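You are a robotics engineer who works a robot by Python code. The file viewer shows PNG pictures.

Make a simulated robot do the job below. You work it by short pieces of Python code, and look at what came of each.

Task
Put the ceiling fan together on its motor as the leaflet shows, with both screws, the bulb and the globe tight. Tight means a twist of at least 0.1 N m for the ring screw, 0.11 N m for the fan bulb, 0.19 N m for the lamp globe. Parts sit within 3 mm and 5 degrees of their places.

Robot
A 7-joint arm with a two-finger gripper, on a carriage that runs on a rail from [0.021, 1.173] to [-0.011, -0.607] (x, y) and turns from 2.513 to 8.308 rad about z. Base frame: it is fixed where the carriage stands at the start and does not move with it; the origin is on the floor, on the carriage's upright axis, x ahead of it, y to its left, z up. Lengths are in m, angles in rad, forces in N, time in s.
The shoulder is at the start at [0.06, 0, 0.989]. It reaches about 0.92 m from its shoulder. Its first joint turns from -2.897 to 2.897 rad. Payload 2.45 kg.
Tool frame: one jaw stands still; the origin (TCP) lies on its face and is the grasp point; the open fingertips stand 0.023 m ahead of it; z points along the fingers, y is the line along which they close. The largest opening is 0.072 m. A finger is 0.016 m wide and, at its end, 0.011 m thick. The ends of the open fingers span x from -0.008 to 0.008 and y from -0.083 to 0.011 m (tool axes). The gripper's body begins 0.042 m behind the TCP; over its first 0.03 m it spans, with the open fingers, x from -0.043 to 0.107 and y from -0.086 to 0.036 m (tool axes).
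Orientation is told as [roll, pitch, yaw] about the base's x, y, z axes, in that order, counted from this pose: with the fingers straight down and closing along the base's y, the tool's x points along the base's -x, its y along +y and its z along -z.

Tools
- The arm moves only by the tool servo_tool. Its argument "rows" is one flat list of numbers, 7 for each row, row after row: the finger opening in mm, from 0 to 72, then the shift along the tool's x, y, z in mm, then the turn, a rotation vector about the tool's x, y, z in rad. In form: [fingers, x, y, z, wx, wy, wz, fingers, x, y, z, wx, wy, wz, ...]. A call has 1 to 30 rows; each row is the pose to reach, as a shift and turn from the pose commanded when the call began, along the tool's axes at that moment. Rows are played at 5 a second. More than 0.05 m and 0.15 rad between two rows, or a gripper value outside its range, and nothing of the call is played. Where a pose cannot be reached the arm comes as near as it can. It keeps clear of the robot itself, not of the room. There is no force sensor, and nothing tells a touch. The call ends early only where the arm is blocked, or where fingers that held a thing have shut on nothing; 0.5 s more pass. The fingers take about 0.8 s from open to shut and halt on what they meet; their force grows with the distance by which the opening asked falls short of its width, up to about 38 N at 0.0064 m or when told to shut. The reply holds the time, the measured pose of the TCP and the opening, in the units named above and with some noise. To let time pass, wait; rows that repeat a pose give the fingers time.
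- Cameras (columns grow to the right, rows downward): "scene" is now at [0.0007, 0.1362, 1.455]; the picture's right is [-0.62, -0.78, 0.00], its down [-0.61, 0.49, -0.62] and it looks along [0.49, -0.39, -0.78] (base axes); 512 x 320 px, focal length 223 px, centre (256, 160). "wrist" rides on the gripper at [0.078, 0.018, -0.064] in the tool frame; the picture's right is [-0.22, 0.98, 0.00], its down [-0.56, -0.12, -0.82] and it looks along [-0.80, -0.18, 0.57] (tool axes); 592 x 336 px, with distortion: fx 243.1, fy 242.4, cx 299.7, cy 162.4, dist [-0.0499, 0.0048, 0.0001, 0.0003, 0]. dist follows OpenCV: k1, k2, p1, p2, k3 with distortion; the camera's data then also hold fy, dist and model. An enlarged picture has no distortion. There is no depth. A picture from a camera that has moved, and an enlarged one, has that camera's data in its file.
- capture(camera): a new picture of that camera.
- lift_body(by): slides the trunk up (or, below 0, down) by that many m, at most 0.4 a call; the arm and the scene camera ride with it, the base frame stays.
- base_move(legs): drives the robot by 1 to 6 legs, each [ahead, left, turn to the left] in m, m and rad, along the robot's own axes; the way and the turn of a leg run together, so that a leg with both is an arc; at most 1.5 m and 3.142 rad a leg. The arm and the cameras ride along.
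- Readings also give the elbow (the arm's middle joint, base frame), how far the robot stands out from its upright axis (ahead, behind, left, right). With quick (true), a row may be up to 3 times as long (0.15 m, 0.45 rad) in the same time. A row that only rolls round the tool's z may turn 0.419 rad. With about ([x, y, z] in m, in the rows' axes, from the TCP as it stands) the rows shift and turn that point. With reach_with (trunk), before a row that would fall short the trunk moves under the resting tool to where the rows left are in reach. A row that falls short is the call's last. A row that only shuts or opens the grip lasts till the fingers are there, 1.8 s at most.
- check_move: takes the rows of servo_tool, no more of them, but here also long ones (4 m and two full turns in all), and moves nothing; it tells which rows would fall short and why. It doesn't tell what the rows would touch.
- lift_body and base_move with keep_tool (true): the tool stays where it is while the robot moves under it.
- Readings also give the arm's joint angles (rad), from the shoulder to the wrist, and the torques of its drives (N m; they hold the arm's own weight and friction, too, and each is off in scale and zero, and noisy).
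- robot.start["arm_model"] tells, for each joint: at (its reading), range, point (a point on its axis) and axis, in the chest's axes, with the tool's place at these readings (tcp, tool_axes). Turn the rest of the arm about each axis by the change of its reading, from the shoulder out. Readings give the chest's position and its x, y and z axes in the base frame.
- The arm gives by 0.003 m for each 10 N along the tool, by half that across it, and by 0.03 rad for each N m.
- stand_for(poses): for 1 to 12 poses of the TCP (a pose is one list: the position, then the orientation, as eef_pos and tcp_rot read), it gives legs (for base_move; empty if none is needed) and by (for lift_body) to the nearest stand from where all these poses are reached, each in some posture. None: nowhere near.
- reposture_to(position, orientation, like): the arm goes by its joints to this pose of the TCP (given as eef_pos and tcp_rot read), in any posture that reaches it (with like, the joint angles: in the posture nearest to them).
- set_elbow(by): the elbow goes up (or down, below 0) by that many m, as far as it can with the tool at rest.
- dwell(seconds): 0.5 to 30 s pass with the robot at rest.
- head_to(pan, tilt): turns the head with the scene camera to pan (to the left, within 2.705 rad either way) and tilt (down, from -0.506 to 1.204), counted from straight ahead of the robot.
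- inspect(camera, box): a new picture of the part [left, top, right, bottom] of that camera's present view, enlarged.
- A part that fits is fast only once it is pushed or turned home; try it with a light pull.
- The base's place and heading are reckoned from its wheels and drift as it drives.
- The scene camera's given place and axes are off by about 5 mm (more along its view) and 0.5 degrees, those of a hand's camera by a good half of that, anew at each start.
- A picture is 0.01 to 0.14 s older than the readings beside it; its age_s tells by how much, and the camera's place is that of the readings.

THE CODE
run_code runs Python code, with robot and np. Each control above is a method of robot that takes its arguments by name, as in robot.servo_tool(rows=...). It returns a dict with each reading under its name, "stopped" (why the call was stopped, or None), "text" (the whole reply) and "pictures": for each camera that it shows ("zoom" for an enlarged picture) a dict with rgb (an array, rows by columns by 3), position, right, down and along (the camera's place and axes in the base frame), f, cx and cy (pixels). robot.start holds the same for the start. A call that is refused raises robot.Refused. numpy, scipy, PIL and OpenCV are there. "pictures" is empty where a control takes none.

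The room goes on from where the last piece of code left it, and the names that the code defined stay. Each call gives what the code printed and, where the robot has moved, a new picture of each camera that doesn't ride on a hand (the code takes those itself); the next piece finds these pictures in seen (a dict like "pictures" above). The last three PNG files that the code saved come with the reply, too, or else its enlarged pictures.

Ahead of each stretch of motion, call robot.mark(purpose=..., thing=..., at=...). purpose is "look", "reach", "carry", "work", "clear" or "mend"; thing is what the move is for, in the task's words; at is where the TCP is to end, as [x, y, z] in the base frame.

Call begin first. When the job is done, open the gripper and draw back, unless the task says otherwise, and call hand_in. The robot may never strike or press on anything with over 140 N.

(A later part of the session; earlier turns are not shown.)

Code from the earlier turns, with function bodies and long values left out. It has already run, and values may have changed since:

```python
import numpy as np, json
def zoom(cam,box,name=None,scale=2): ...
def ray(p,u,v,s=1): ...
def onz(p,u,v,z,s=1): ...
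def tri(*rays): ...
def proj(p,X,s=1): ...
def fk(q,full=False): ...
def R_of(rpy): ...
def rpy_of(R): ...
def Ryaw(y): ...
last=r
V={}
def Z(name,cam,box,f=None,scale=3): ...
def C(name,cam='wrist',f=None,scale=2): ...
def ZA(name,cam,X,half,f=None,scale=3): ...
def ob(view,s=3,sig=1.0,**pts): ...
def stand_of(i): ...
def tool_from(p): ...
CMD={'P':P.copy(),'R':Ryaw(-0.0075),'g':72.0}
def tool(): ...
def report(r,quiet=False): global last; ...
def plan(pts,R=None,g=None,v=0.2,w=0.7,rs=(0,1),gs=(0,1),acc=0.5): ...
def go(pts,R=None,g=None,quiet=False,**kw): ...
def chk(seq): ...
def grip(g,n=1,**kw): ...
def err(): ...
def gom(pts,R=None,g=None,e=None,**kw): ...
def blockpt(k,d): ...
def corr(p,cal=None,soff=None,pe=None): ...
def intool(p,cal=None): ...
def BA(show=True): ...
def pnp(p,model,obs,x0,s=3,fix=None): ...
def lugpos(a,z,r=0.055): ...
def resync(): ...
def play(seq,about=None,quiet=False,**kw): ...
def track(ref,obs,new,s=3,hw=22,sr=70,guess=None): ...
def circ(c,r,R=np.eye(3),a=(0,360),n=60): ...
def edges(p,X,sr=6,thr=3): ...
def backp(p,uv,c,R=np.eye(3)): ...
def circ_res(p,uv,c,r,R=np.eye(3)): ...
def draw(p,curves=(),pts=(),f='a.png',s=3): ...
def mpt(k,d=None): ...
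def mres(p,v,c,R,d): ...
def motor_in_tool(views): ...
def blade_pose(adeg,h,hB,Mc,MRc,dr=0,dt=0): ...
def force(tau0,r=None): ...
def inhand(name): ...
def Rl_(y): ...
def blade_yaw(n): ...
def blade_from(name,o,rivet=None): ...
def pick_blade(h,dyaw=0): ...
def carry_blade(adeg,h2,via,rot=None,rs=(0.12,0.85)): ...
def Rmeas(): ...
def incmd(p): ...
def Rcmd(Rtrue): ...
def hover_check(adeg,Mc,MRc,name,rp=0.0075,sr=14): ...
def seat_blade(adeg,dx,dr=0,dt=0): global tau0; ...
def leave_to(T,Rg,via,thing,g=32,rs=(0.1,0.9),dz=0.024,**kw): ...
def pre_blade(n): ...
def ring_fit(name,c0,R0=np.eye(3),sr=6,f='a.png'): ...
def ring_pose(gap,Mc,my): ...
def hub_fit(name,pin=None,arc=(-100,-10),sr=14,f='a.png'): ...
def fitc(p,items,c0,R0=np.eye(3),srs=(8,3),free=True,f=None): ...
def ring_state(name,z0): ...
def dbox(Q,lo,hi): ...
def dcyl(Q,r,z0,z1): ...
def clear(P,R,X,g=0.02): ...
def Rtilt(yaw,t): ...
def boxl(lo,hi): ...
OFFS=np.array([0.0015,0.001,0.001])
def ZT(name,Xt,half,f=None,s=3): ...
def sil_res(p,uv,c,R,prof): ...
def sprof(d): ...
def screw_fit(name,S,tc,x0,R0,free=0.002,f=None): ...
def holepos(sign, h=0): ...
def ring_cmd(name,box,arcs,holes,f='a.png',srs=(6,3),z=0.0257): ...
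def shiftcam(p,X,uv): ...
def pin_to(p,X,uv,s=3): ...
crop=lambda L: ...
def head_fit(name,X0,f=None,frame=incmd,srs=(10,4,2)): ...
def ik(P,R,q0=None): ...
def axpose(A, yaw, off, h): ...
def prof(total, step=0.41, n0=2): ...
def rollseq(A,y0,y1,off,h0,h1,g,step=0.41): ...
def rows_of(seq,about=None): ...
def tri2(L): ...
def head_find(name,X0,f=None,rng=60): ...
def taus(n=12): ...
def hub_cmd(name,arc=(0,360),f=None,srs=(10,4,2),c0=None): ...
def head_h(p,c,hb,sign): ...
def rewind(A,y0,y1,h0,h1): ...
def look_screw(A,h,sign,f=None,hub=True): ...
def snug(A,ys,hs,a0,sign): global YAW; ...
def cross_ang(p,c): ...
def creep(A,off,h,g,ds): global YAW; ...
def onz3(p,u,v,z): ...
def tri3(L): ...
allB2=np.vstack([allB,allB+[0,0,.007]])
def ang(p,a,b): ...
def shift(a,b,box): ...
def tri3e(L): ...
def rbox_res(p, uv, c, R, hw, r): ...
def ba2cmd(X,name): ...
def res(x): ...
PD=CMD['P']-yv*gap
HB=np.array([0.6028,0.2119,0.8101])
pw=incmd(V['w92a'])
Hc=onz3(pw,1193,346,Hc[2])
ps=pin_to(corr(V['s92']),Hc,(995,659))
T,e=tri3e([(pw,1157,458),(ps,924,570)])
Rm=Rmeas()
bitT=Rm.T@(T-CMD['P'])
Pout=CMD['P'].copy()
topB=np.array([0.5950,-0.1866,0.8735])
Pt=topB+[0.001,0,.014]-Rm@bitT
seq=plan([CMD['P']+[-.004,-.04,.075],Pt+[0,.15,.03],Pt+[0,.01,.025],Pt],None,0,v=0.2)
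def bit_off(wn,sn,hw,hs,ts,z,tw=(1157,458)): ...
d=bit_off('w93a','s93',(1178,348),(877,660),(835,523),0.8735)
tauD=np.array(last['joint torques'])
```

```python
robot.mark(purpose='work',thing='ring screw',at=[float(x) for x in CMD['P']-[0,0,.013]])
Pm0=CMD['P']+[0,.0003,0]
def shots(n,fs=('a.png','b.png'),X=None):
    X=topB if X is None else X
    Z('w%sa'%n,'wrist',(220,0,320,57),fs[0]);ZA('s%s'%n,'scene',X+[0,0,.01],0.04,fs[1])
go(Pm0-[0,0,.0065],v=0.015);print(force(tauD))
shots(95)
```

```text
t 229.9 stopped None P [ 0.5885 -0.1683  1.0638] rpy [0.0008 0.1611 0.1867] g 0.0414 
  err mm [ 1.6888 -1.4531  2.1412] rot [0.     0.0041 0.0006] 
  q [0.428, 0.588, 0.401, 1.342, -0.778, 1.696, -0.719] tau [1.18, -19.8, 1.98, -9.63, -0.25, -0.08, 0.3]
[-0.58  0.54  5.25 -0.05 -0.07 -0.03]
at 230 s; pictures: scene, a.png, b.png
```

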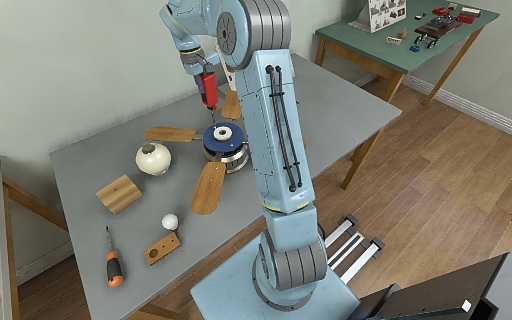

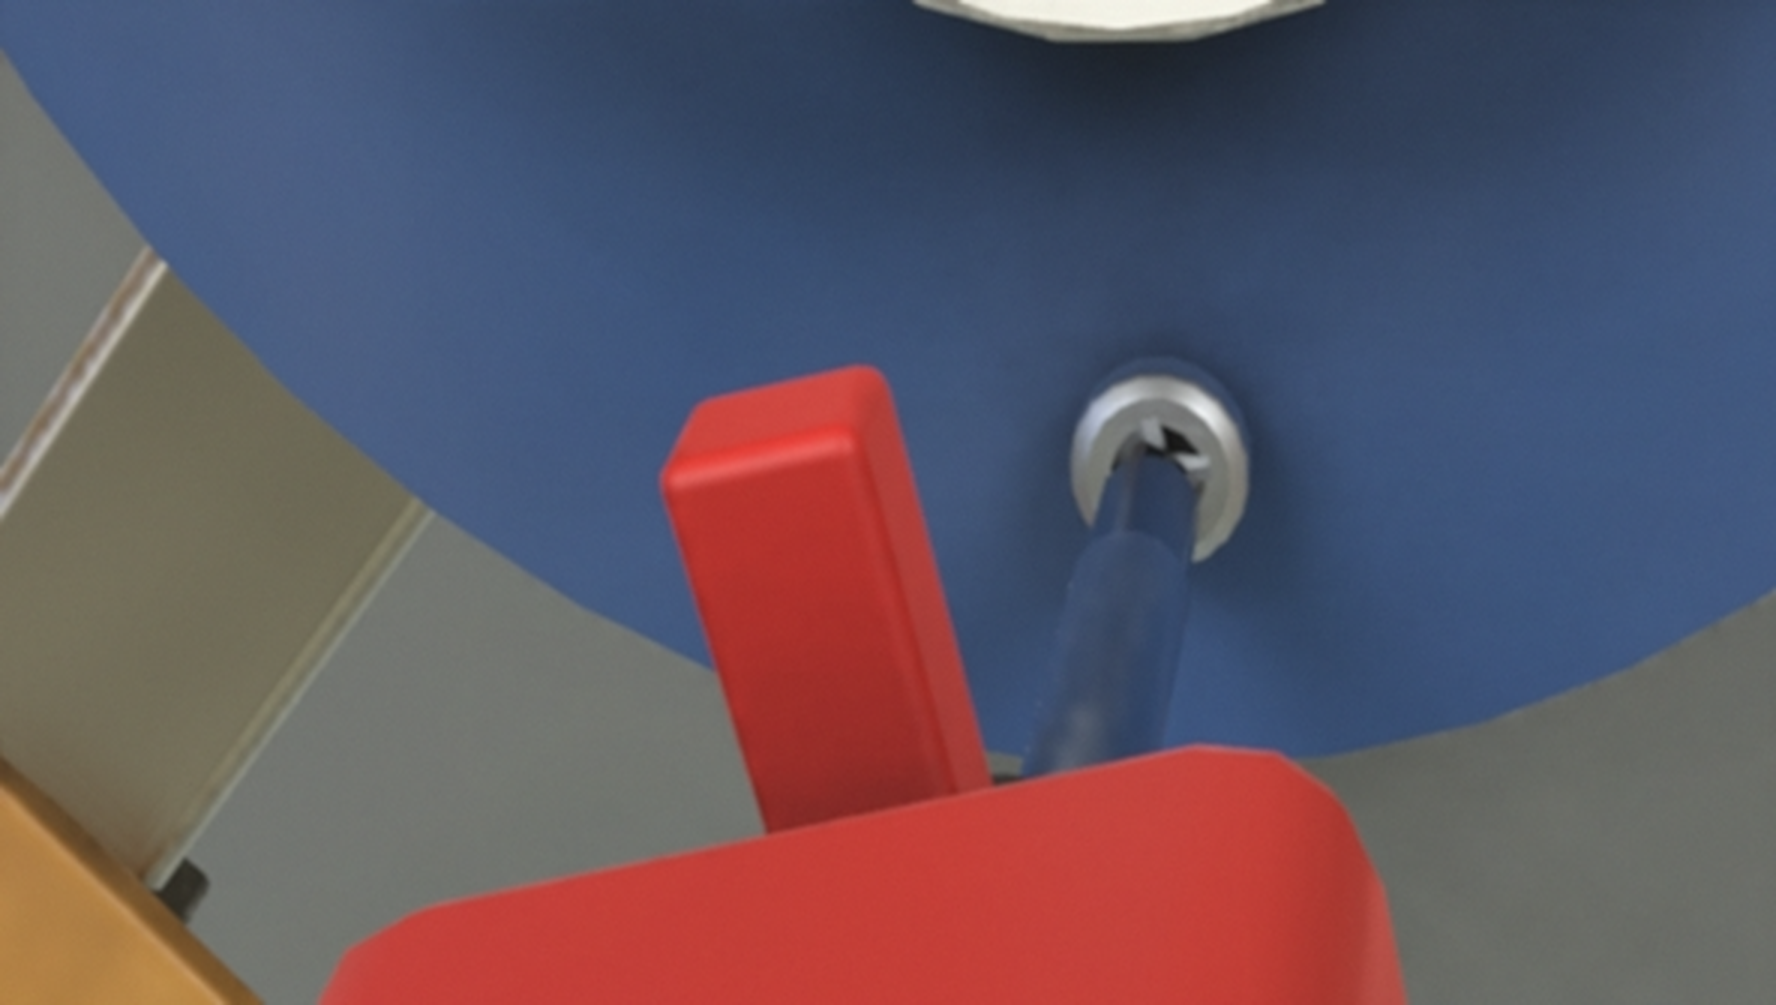

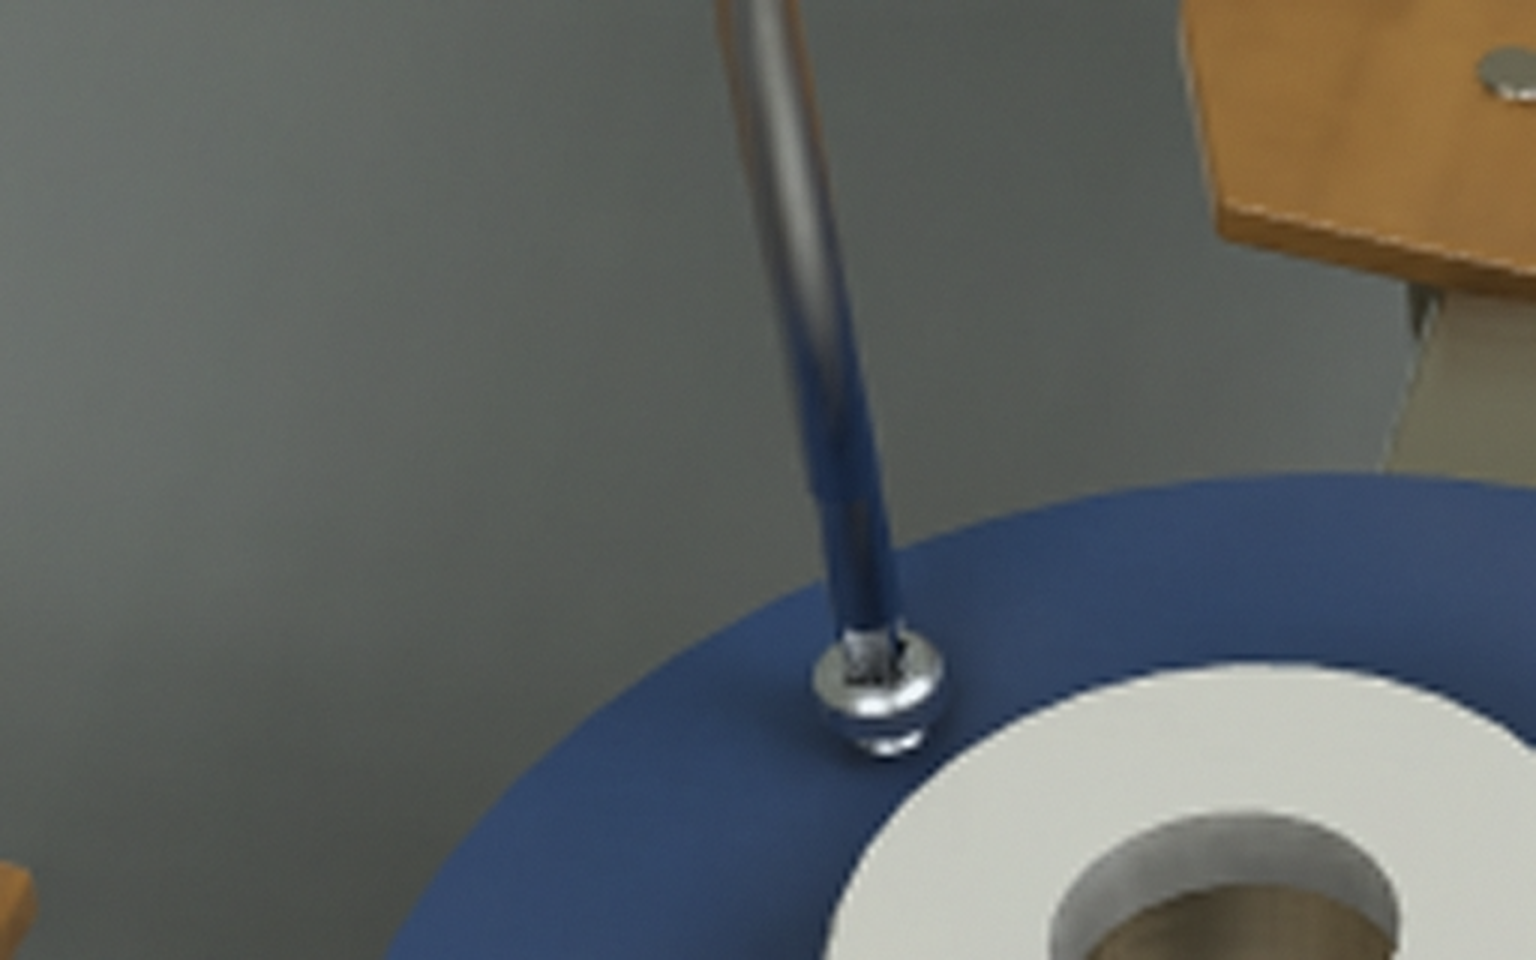

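```python
go(Pm0-[0,0,.0105],v=0.015);print(force(tauD))
shots(96)
```

```text
t 230.8 stopped None P [ 0.5877 -0.1676  1.0615] rpy [-0.0028  0.1591  0.1859] g 0.0414 
  err mm [ 0.89   -0.8055  3.8407] rot [-0.0031  0.0015  0.0004] 
  q [0.426, 0.588, 0.4, 1.344, -0.778, 1.691, -0.716] tau [1.73, -15.49, 1.48, -7.46, -0.23, -0.38, 0.3]
[-0.64  1.26 13.52 -0.15  0.1  -0.02]
at 232 s; pictures: scene, a.png, b.png
```

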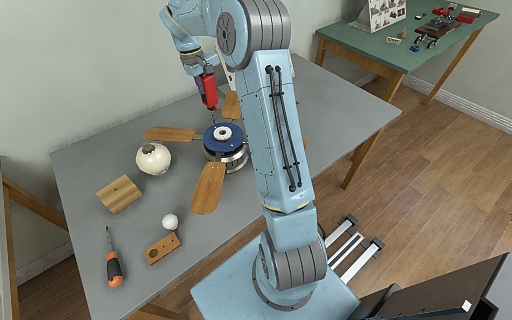

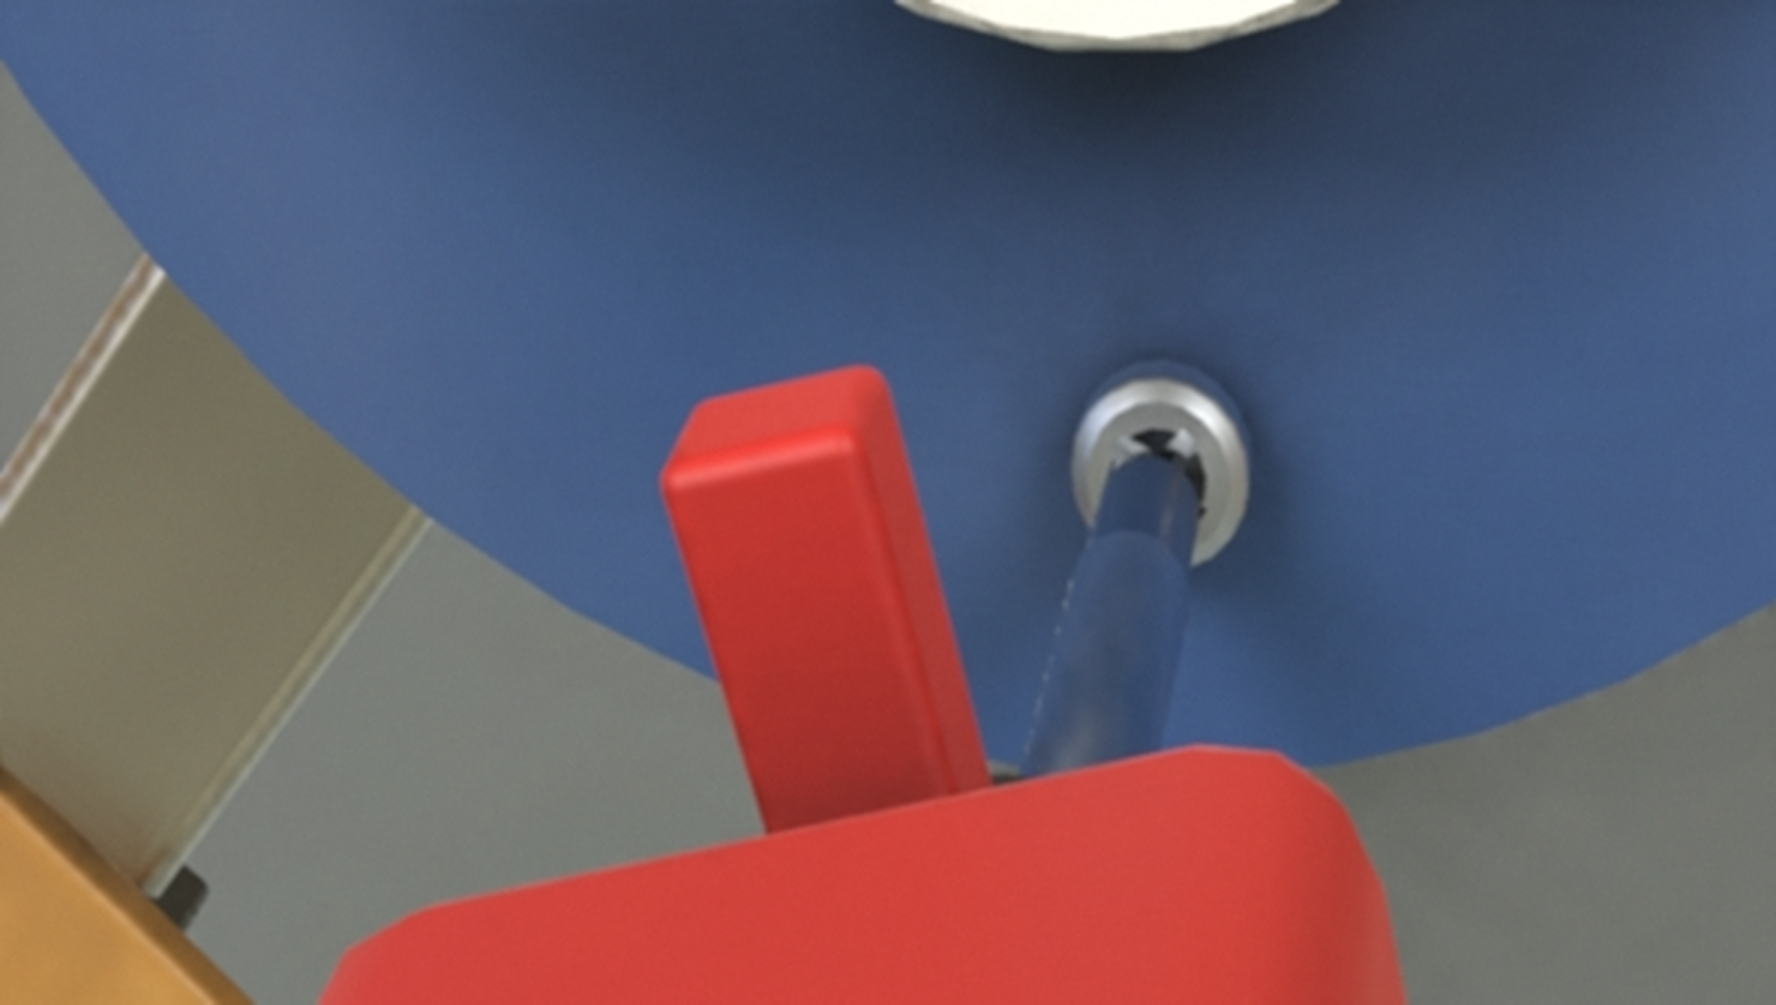

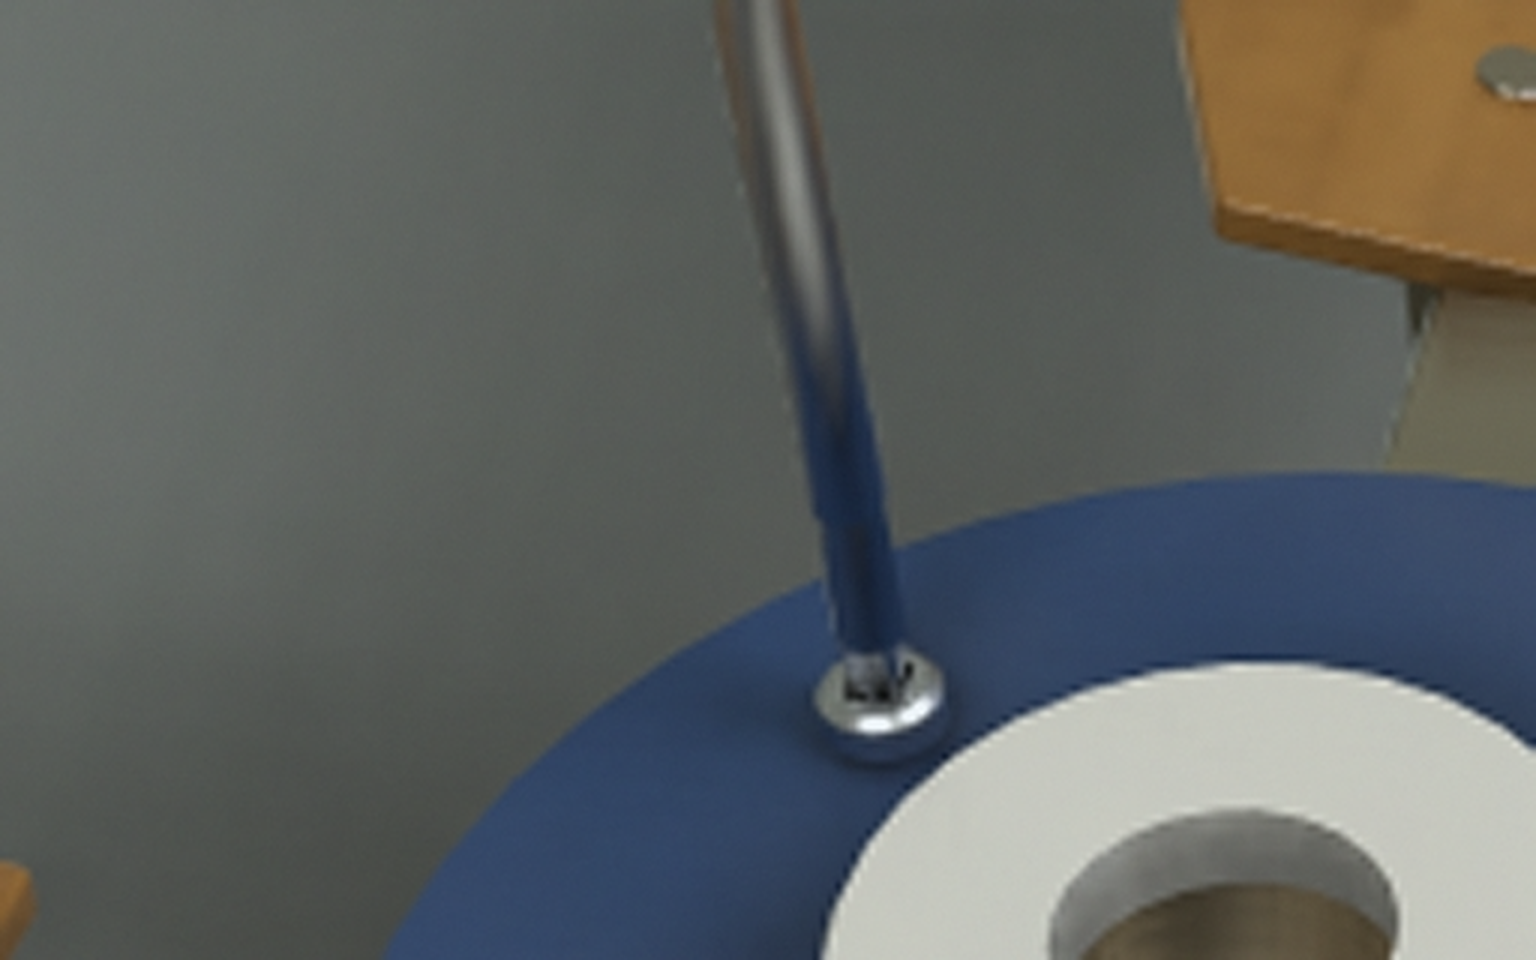

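```python
for d in (.012,.0135,.0145,.0148):
    r=play([(Pm0-[0,0,d],CMD['R'],0)],quiet=True);print(r['time'],r['eef_pos'],r['joint torques'],force(tauD))
shots(97)
```

```text
235.7 [0.5871, -0.1669, 1.059] [1.35, -17.34, 1.34, -8.35, -0.17, -0.28, 0.49] [-0.63  0.64 10.61 -0.04  0.17  0.15]
236.6 [0.5873, -0.1664, 1.0587] [2.51, -15.18, 0.48, -7.79, -0.1, -0.22, 1.03] [-1.55  1.75 14.28 -0.1   0.19  0.7 ]
237.0 [0.5871, -0.1668, 1.0588] [3.08, -13.94, 0.73, -6.13, 0.04, -0.39, 0.94] [ 2.13  1.64 18.67 -0.23  0.93  0.59]
237.3 [0.5869, -0.1669, 1.0588] [2.86, -14.67, 0.79, -6.46, 0.05, -0.43, 0.91] [ 2.12  1.43 17.57 -0.21  0.99  0.56]
at 237 s; pictures: scene, a.png, b.png
```

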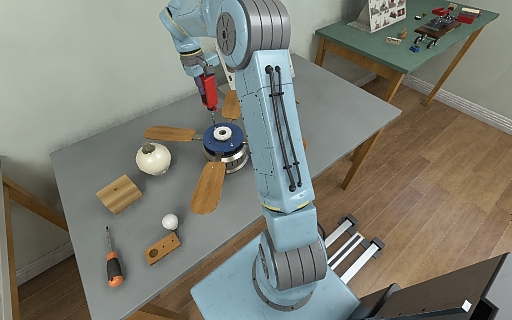

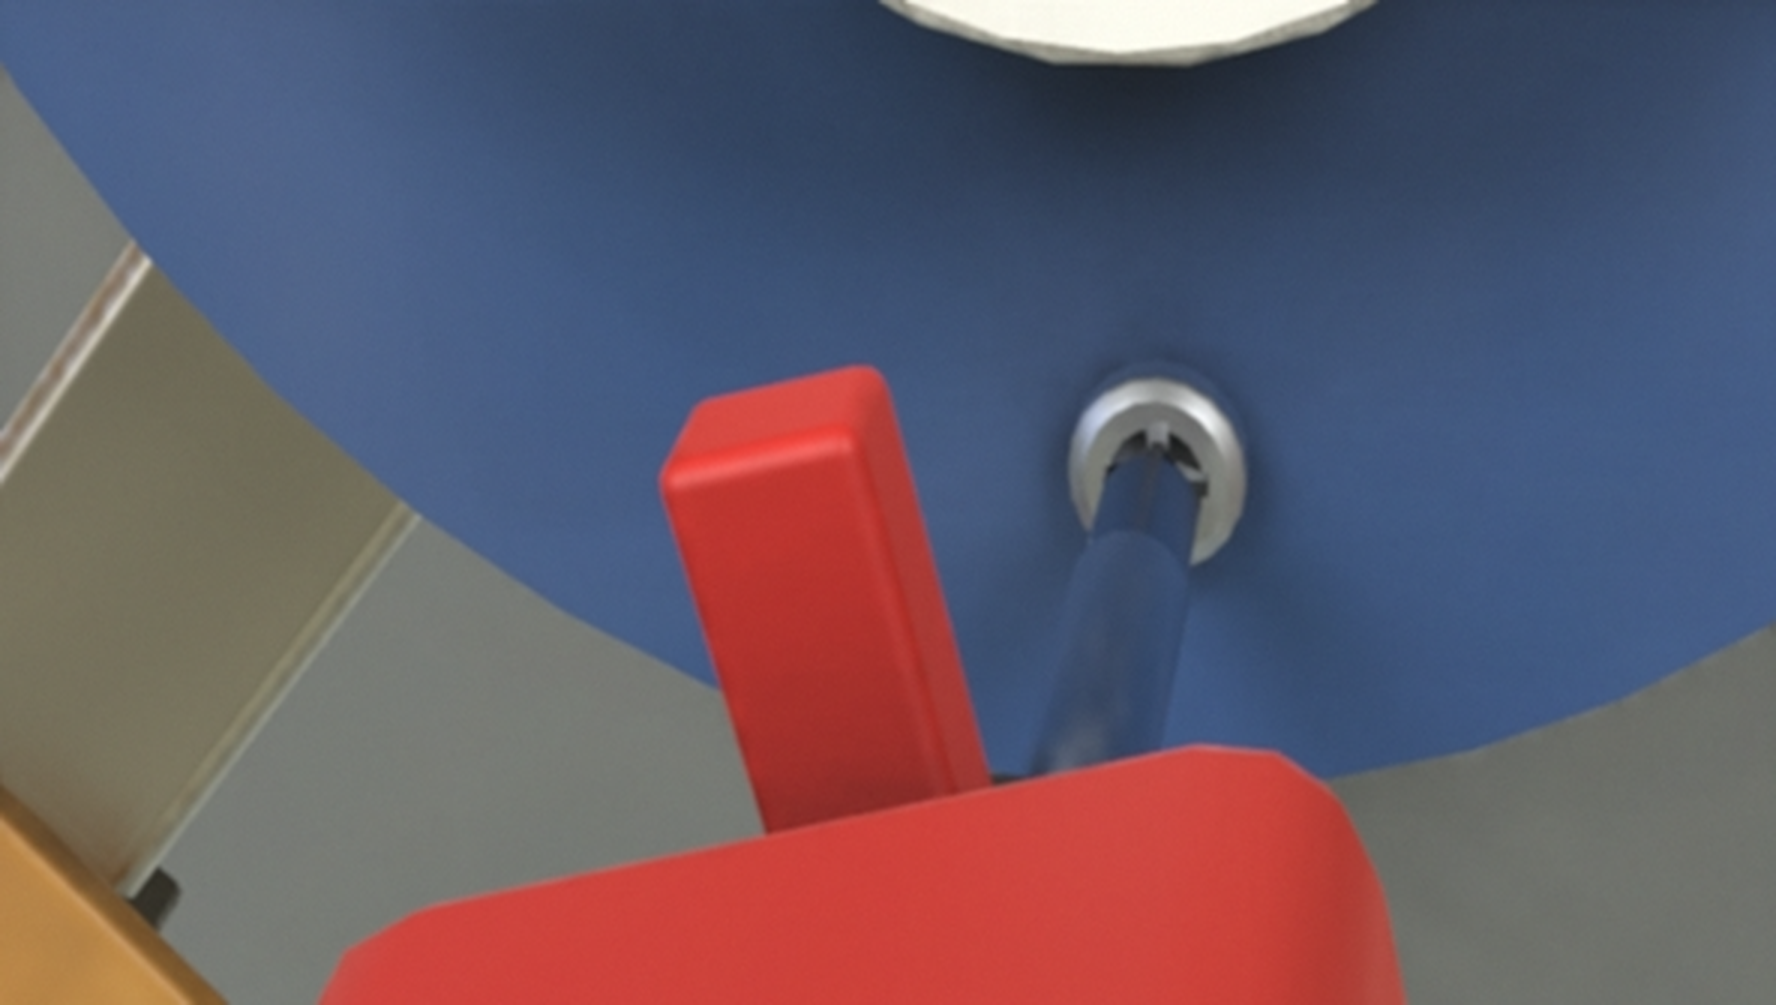

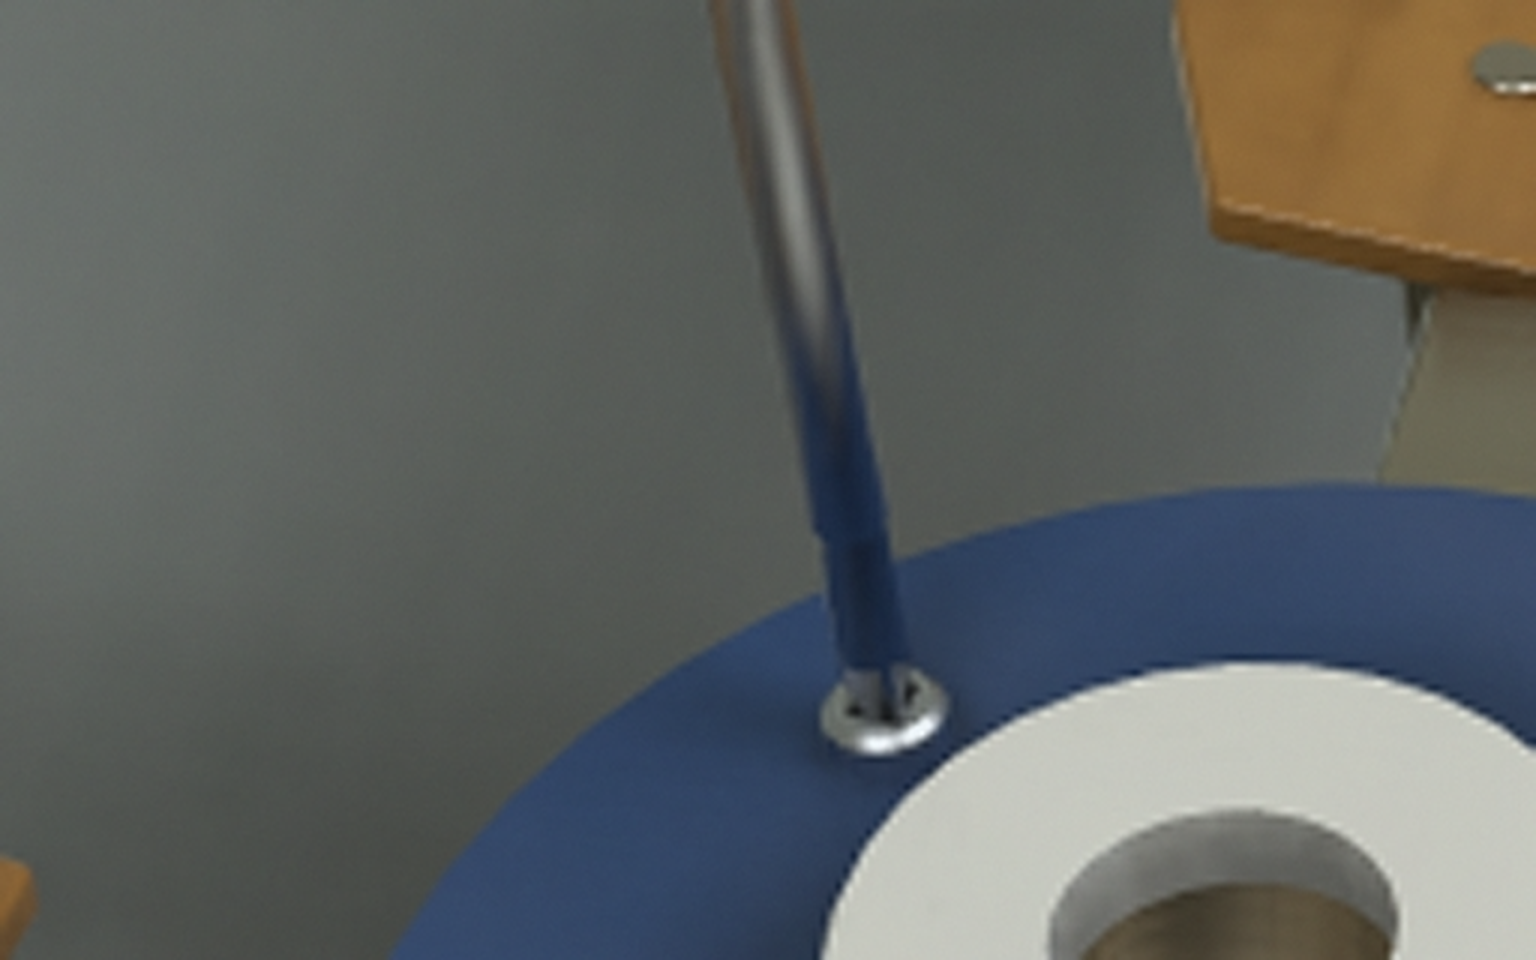

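```python
topA=np.array([0.481,-0.1852,0.8693]);PA=Pm0+(topA-topB)
robot.mark(purpose='work',thing='ring screw',at=[float(x) for x in PA-[0,0,.008]])
seq=plan([Pm0+[0,0,.012],Pm0+[0,0,.036],PA+[0,0,.04],PA+[0,0,.012]],None,0,v=0.12)
print([np.round((P-Pm0+topB-[.538,-.186,.8857])[[0,2]]*1e3) for P,R,g in seq])
play(seq);shots(98,X=topA)
```

```text
[array([ 57., -23.]), array([57., -9.]), array([57., 12.]), array([38., 22.]), array([15., 24.]), array([-8., 24.]), array([-31.,  21.]), array([-50.,  11.]), array([-57.,  -0.]), array([-57.,  -4.])]
t 239.7 stopped None P [ 0.474  -0.1665  1.0758] rpy [0.0044 0.1602 0.1856] g 0.0414 
  err mm [ 1.1952 -1.0869 -0.1637] rot [ 0.0037  0.0039 -0.0011] 
  q [0.576, 0.305, 0.433, 1.761, -0.621, 1.497, -0.709] tau [1.02, -16.85, 1.86, -10.53, -0.18, 0.08, 0.37]
at 240 s; pictures: scene, a.png, b.png
```

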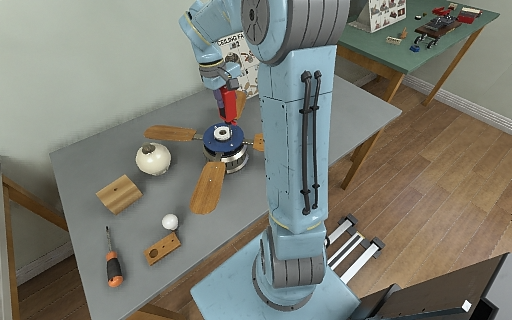

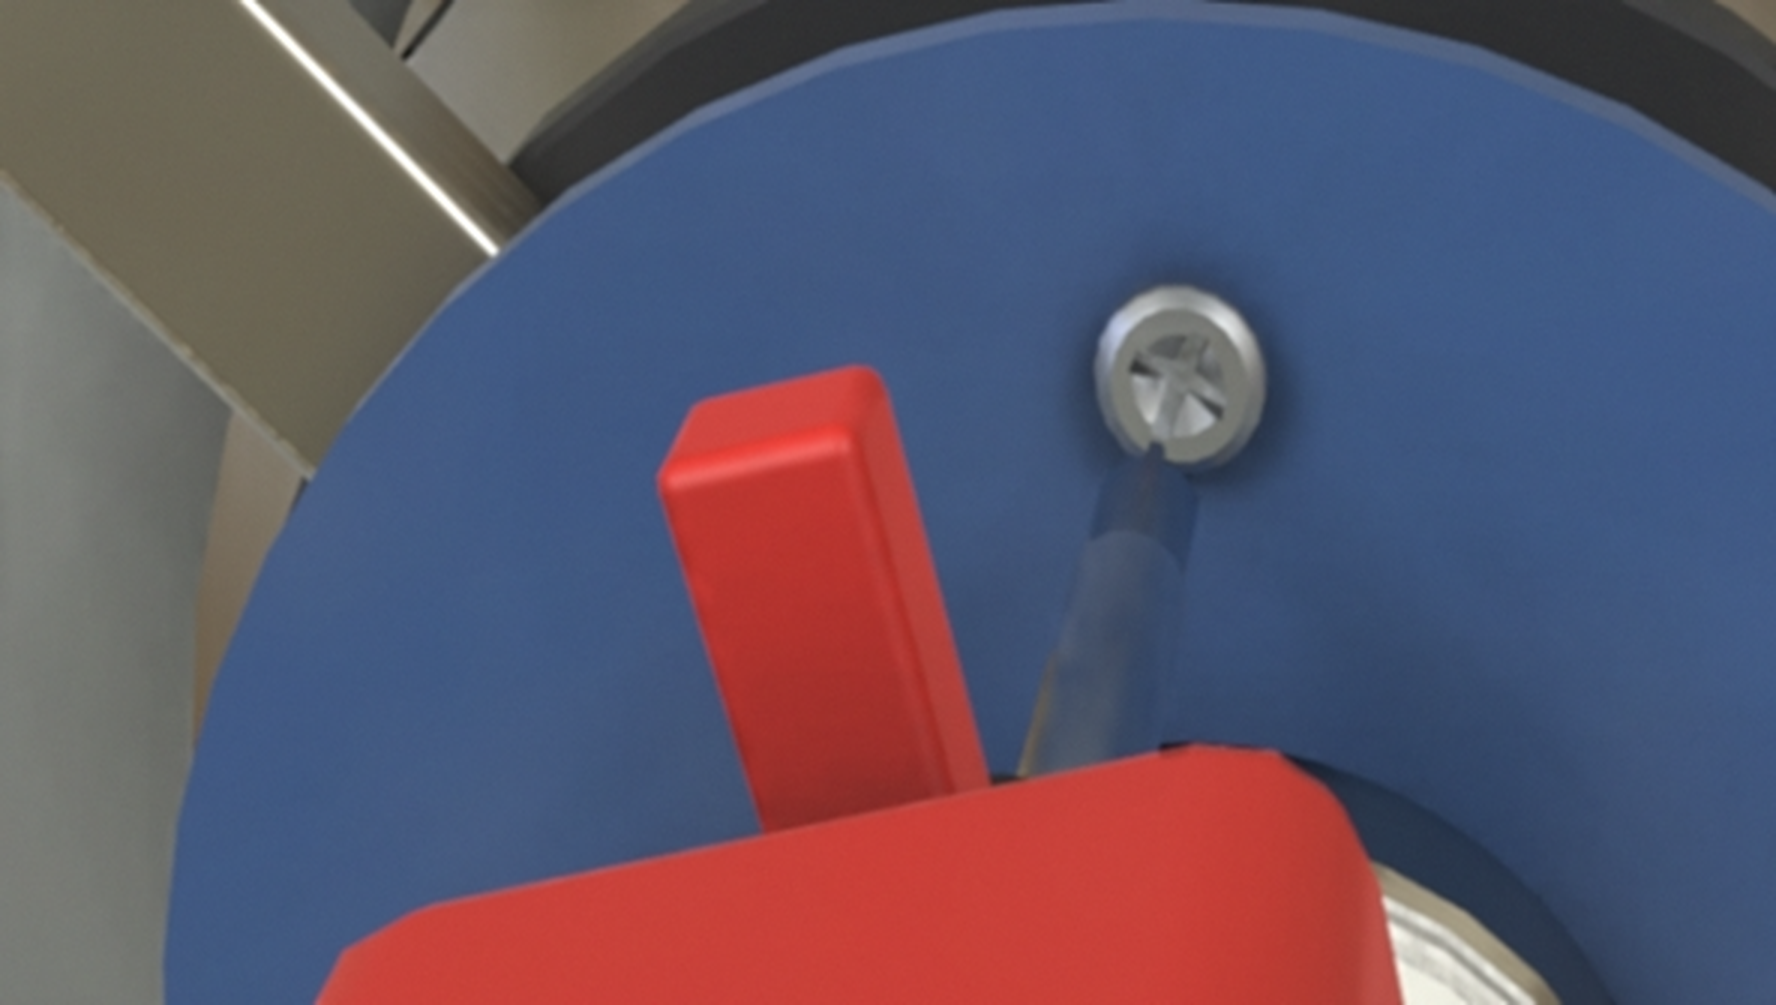

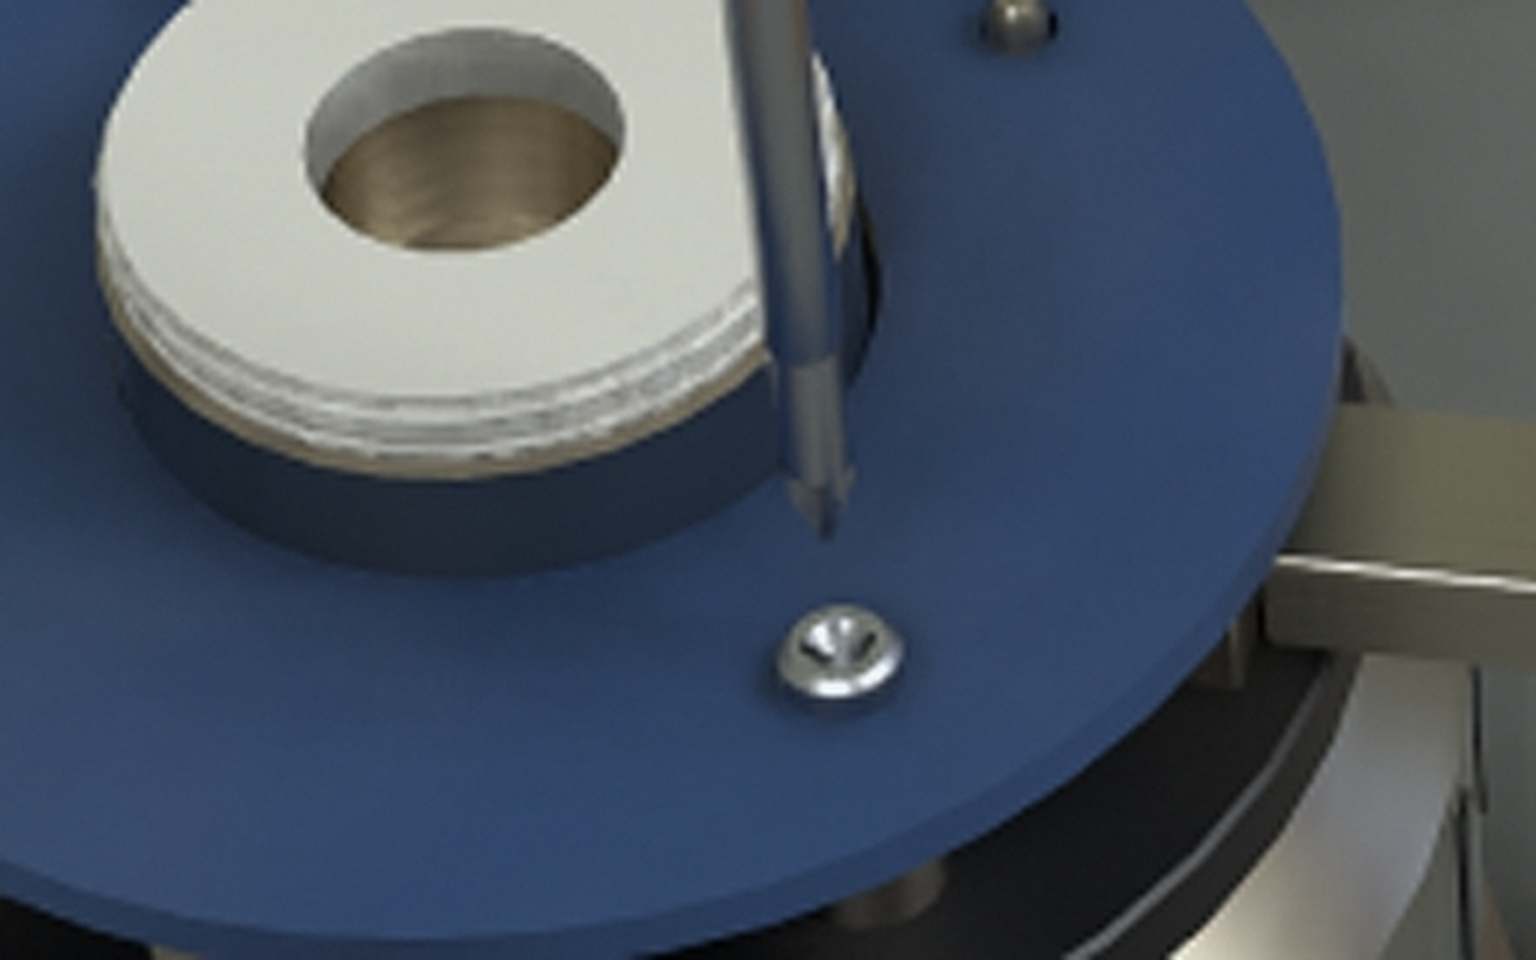

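```python
d=bit_off('w98a','s98',(1178,386),(839,643),(825,538),0.8693,tw=(1156,458));tauD=np.array(last['joint torques'])
PA0=CMD['P']-d
seq=plan([PA0+[0,0,.003],PA0-[0,0,.002]],None,0,v=0.03)
play(seq);print(force(tauD));shots(99,X=topA)
```

```text
head [ 0.479  -0.1842  0.8693] bit-head [ 0.6557 -0.5142 12.2229] [2.6 1.1] bit in tool [-33.8631 -20.8233 191.4019]
t 241.0 stopped None P [ 0.4737 -0.1664  1.0597] rpy [0.0019 0.1593 0.1877] g 0.0414 
  err mm [ 1.5706 -1.5069 -2.0318] rot [0.0014 0.0025 0.0014] 
  q [0.572, 0.318, 0.431, 1.791, -0.609, 1.445, -0.681] tau [1.47, -17.17, 2.17, -10.21, -0.08, -0.02, 0.34]
[ 1.74 -0.05  0.49 -0.1   0.44 -0.03]
at 241 s; pictures: scene, a.png, b.png
```

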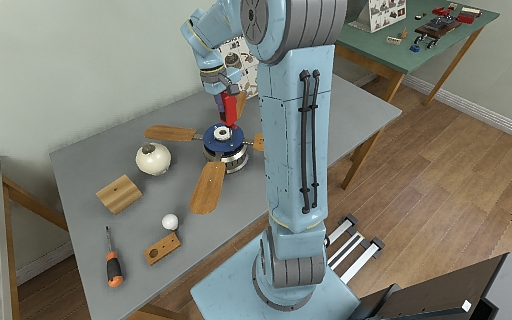

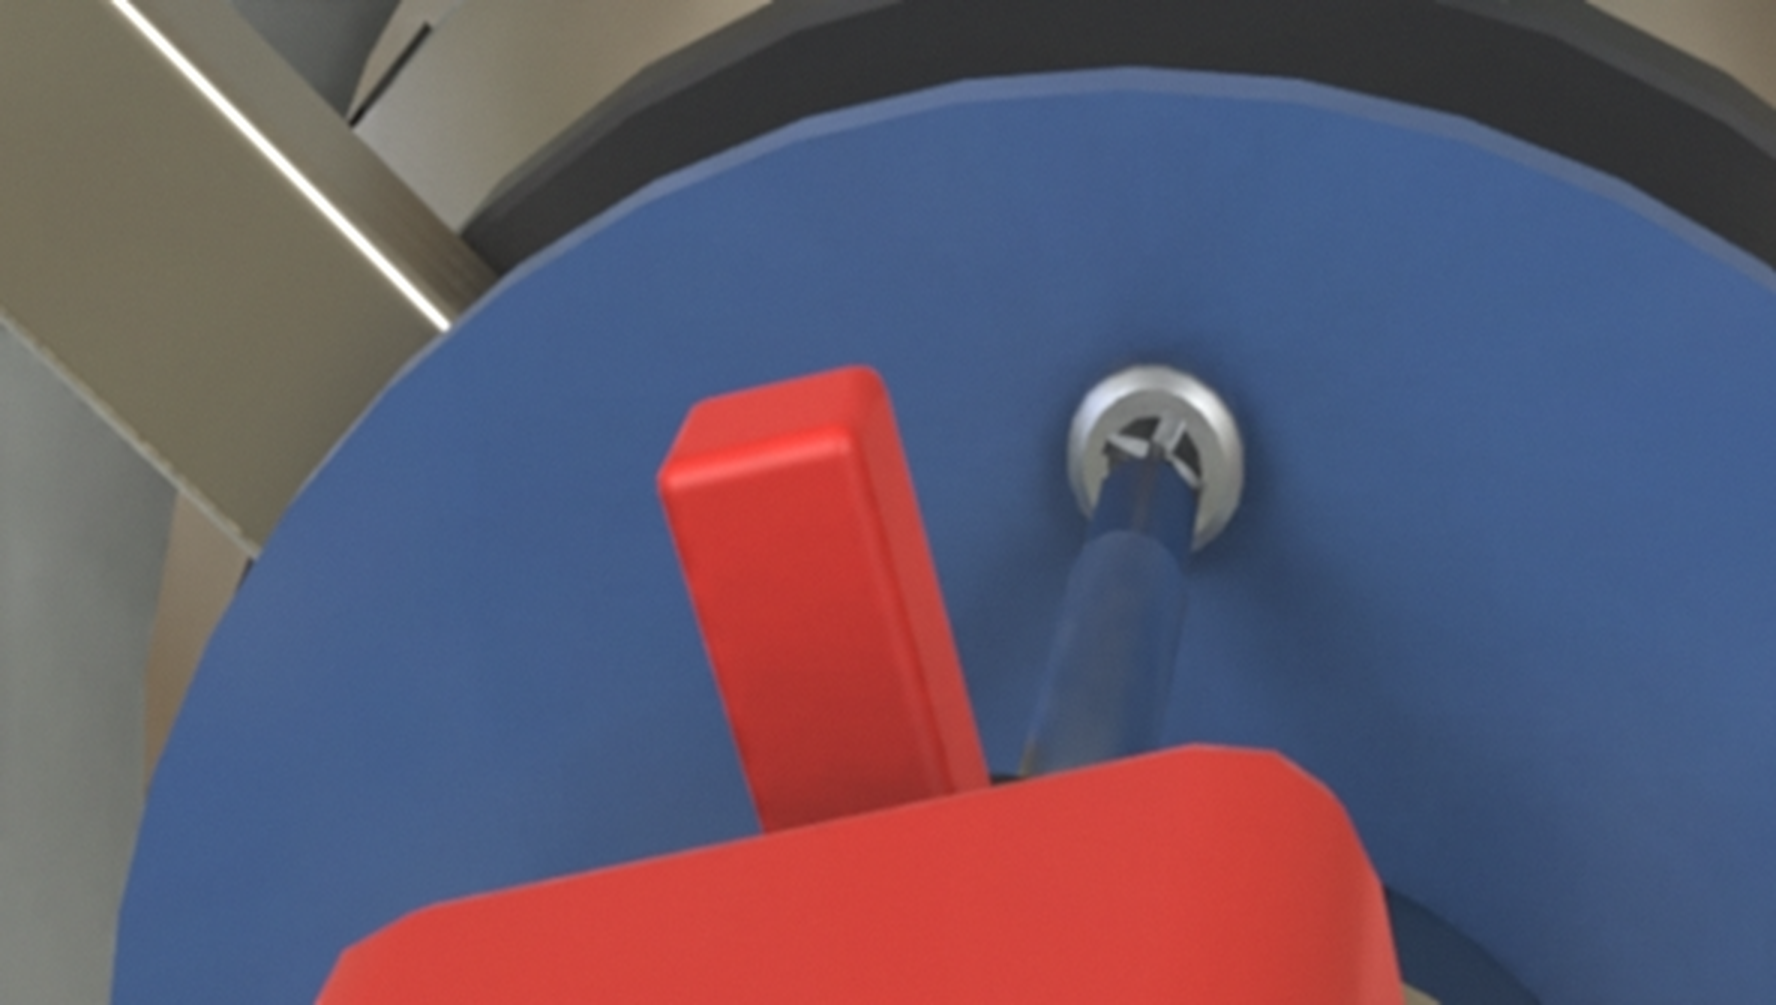

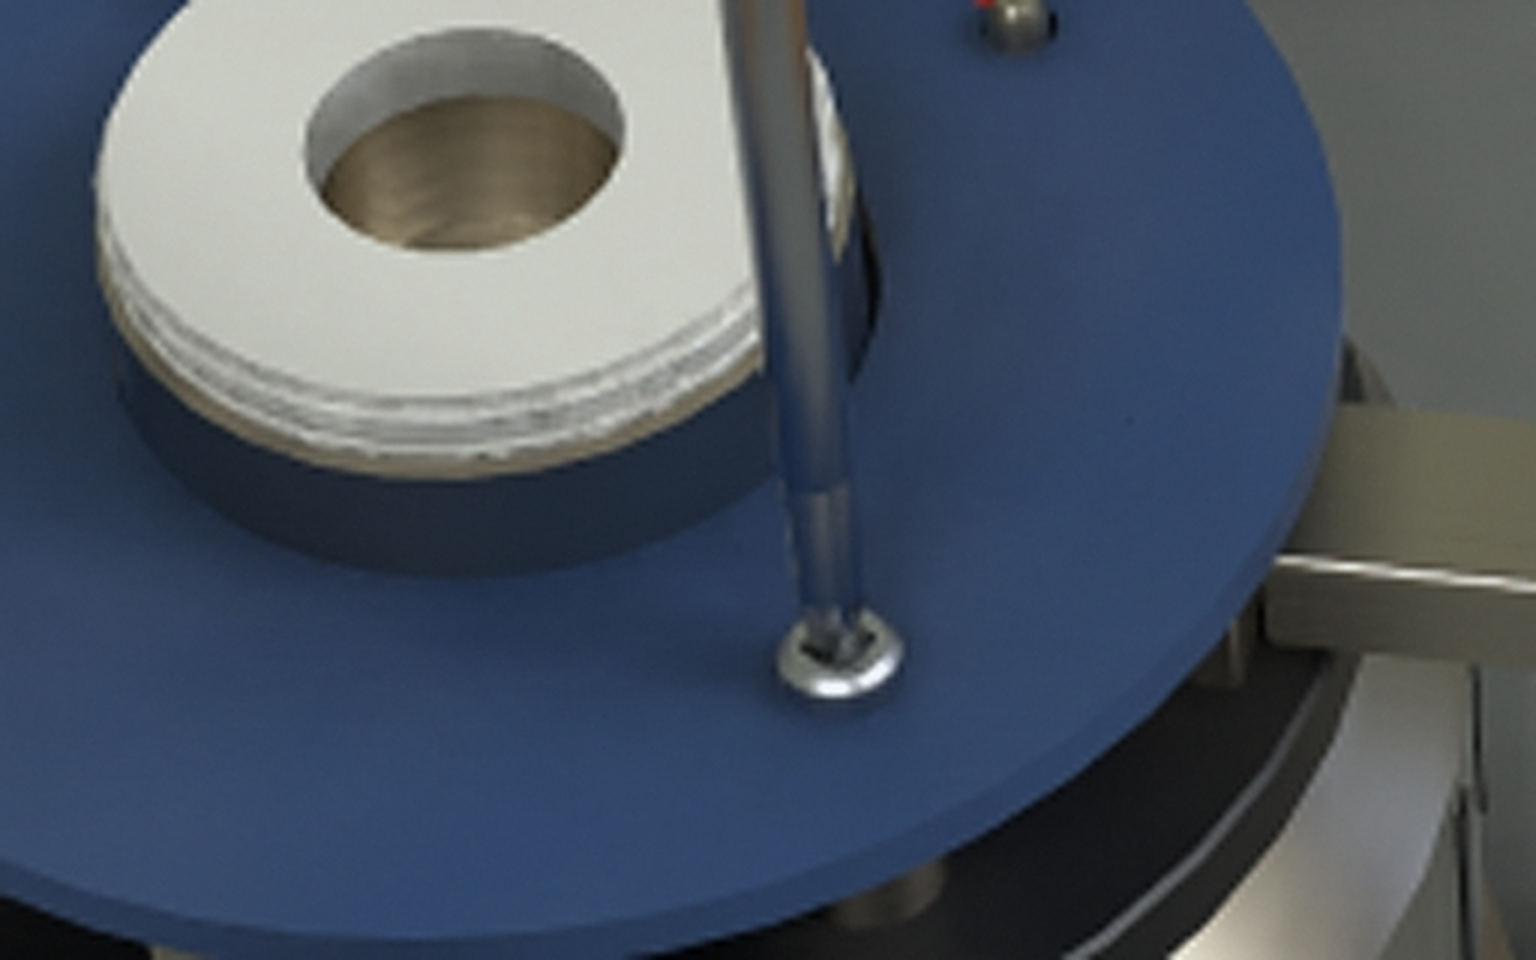

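```python
T7=[]
for ds in ((.0045,.007,.0088),(.0093,),(.0095,),(.0097,)):
    r=play([(PA0-[0,0,d],CMD['R'],0) for d in ds],quiet=True);print(r['time'],r['eef_pos'],r['joint torques'],force(tauD));T7.append(r['joint torques'][6])
    if len(T7)>1 and min(T7[-2:])>0.7: break
Z('w100a','wrist',(220,0,320,57),'a.png')
if T7[-1]>0.7:
    robot.mark(purpose='carry',thing='screwdriver',at=[float(x) for x in PD])
    seq=plan([PA0+[0,0,.015],PA0+[0,.005,.045],[0.53,0.0,1.115],Pout+[-.004,-.02,.08],Pout-[0,0,.008]],None,0,v=0.2)
    print([(round(1e3*np.linalg.norm(allB2-(P-OFFS+R@bitT),axis=1).min())) for P,R,g in seq])
    play(seq)
    Z('w101a','wrist',(220,0,320,57),'b.png');ZA('s101','scene',np.array([0.603,0.212,0.85]),0.06,'c.png')
```

```text
241.9 [0.4726, -0.1653, 1.0589] [1.12, -10.36, 0.86, -6.73, -0.13, -0.22, 0.52] [-1.34  0.51 15.18  0.05 -0.18  0.15]
242.2 [0.4726, -0.1651, 1.0588] [2.07, -10.74, 0.83, -6.87, -0.01, -0.24, 0.67] [-0.32  1.27 14.81 -0.12  0.15  0.31]
242.8 [0.4741, -0.164, 1.0585] [3.35, -11.35, 0.14, -7.28, 0.18, -0.23, 0.98] [ 0.66  2.83 14.01 -0.41  0.57  0.65]
243.1 [0.4741, -0.1644, 1.0586] [3.14, -9.82, -0.22, -7.19, 0.11, -0.25, 0.88] [-1.77  3.6  15.67 -0.52  0.05  0.59]
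[18, 24, 30, 43, 50, 70, 98, 109, 123, 137, 150, 164, 180, 191, 198, 200]
t 246.8 stopped None P [0.6003 0.2296 1.0154] rpy [0.0019 0.1596 0.1865] g 0.0414 
  err mm [ 0.6562 -1.1852 -0.9607] rot [0.0014 0.0028 0.0002] 
  q [-0.232, 0.84, 0.534, 1.061, -0.873, 1.778, -0.052] tau [1.39, -27.22, 3.69, -10.25, 0.04, 0.23, 0.34]
at 247 s; pictures: scene, a.png, b.png, c.png
```

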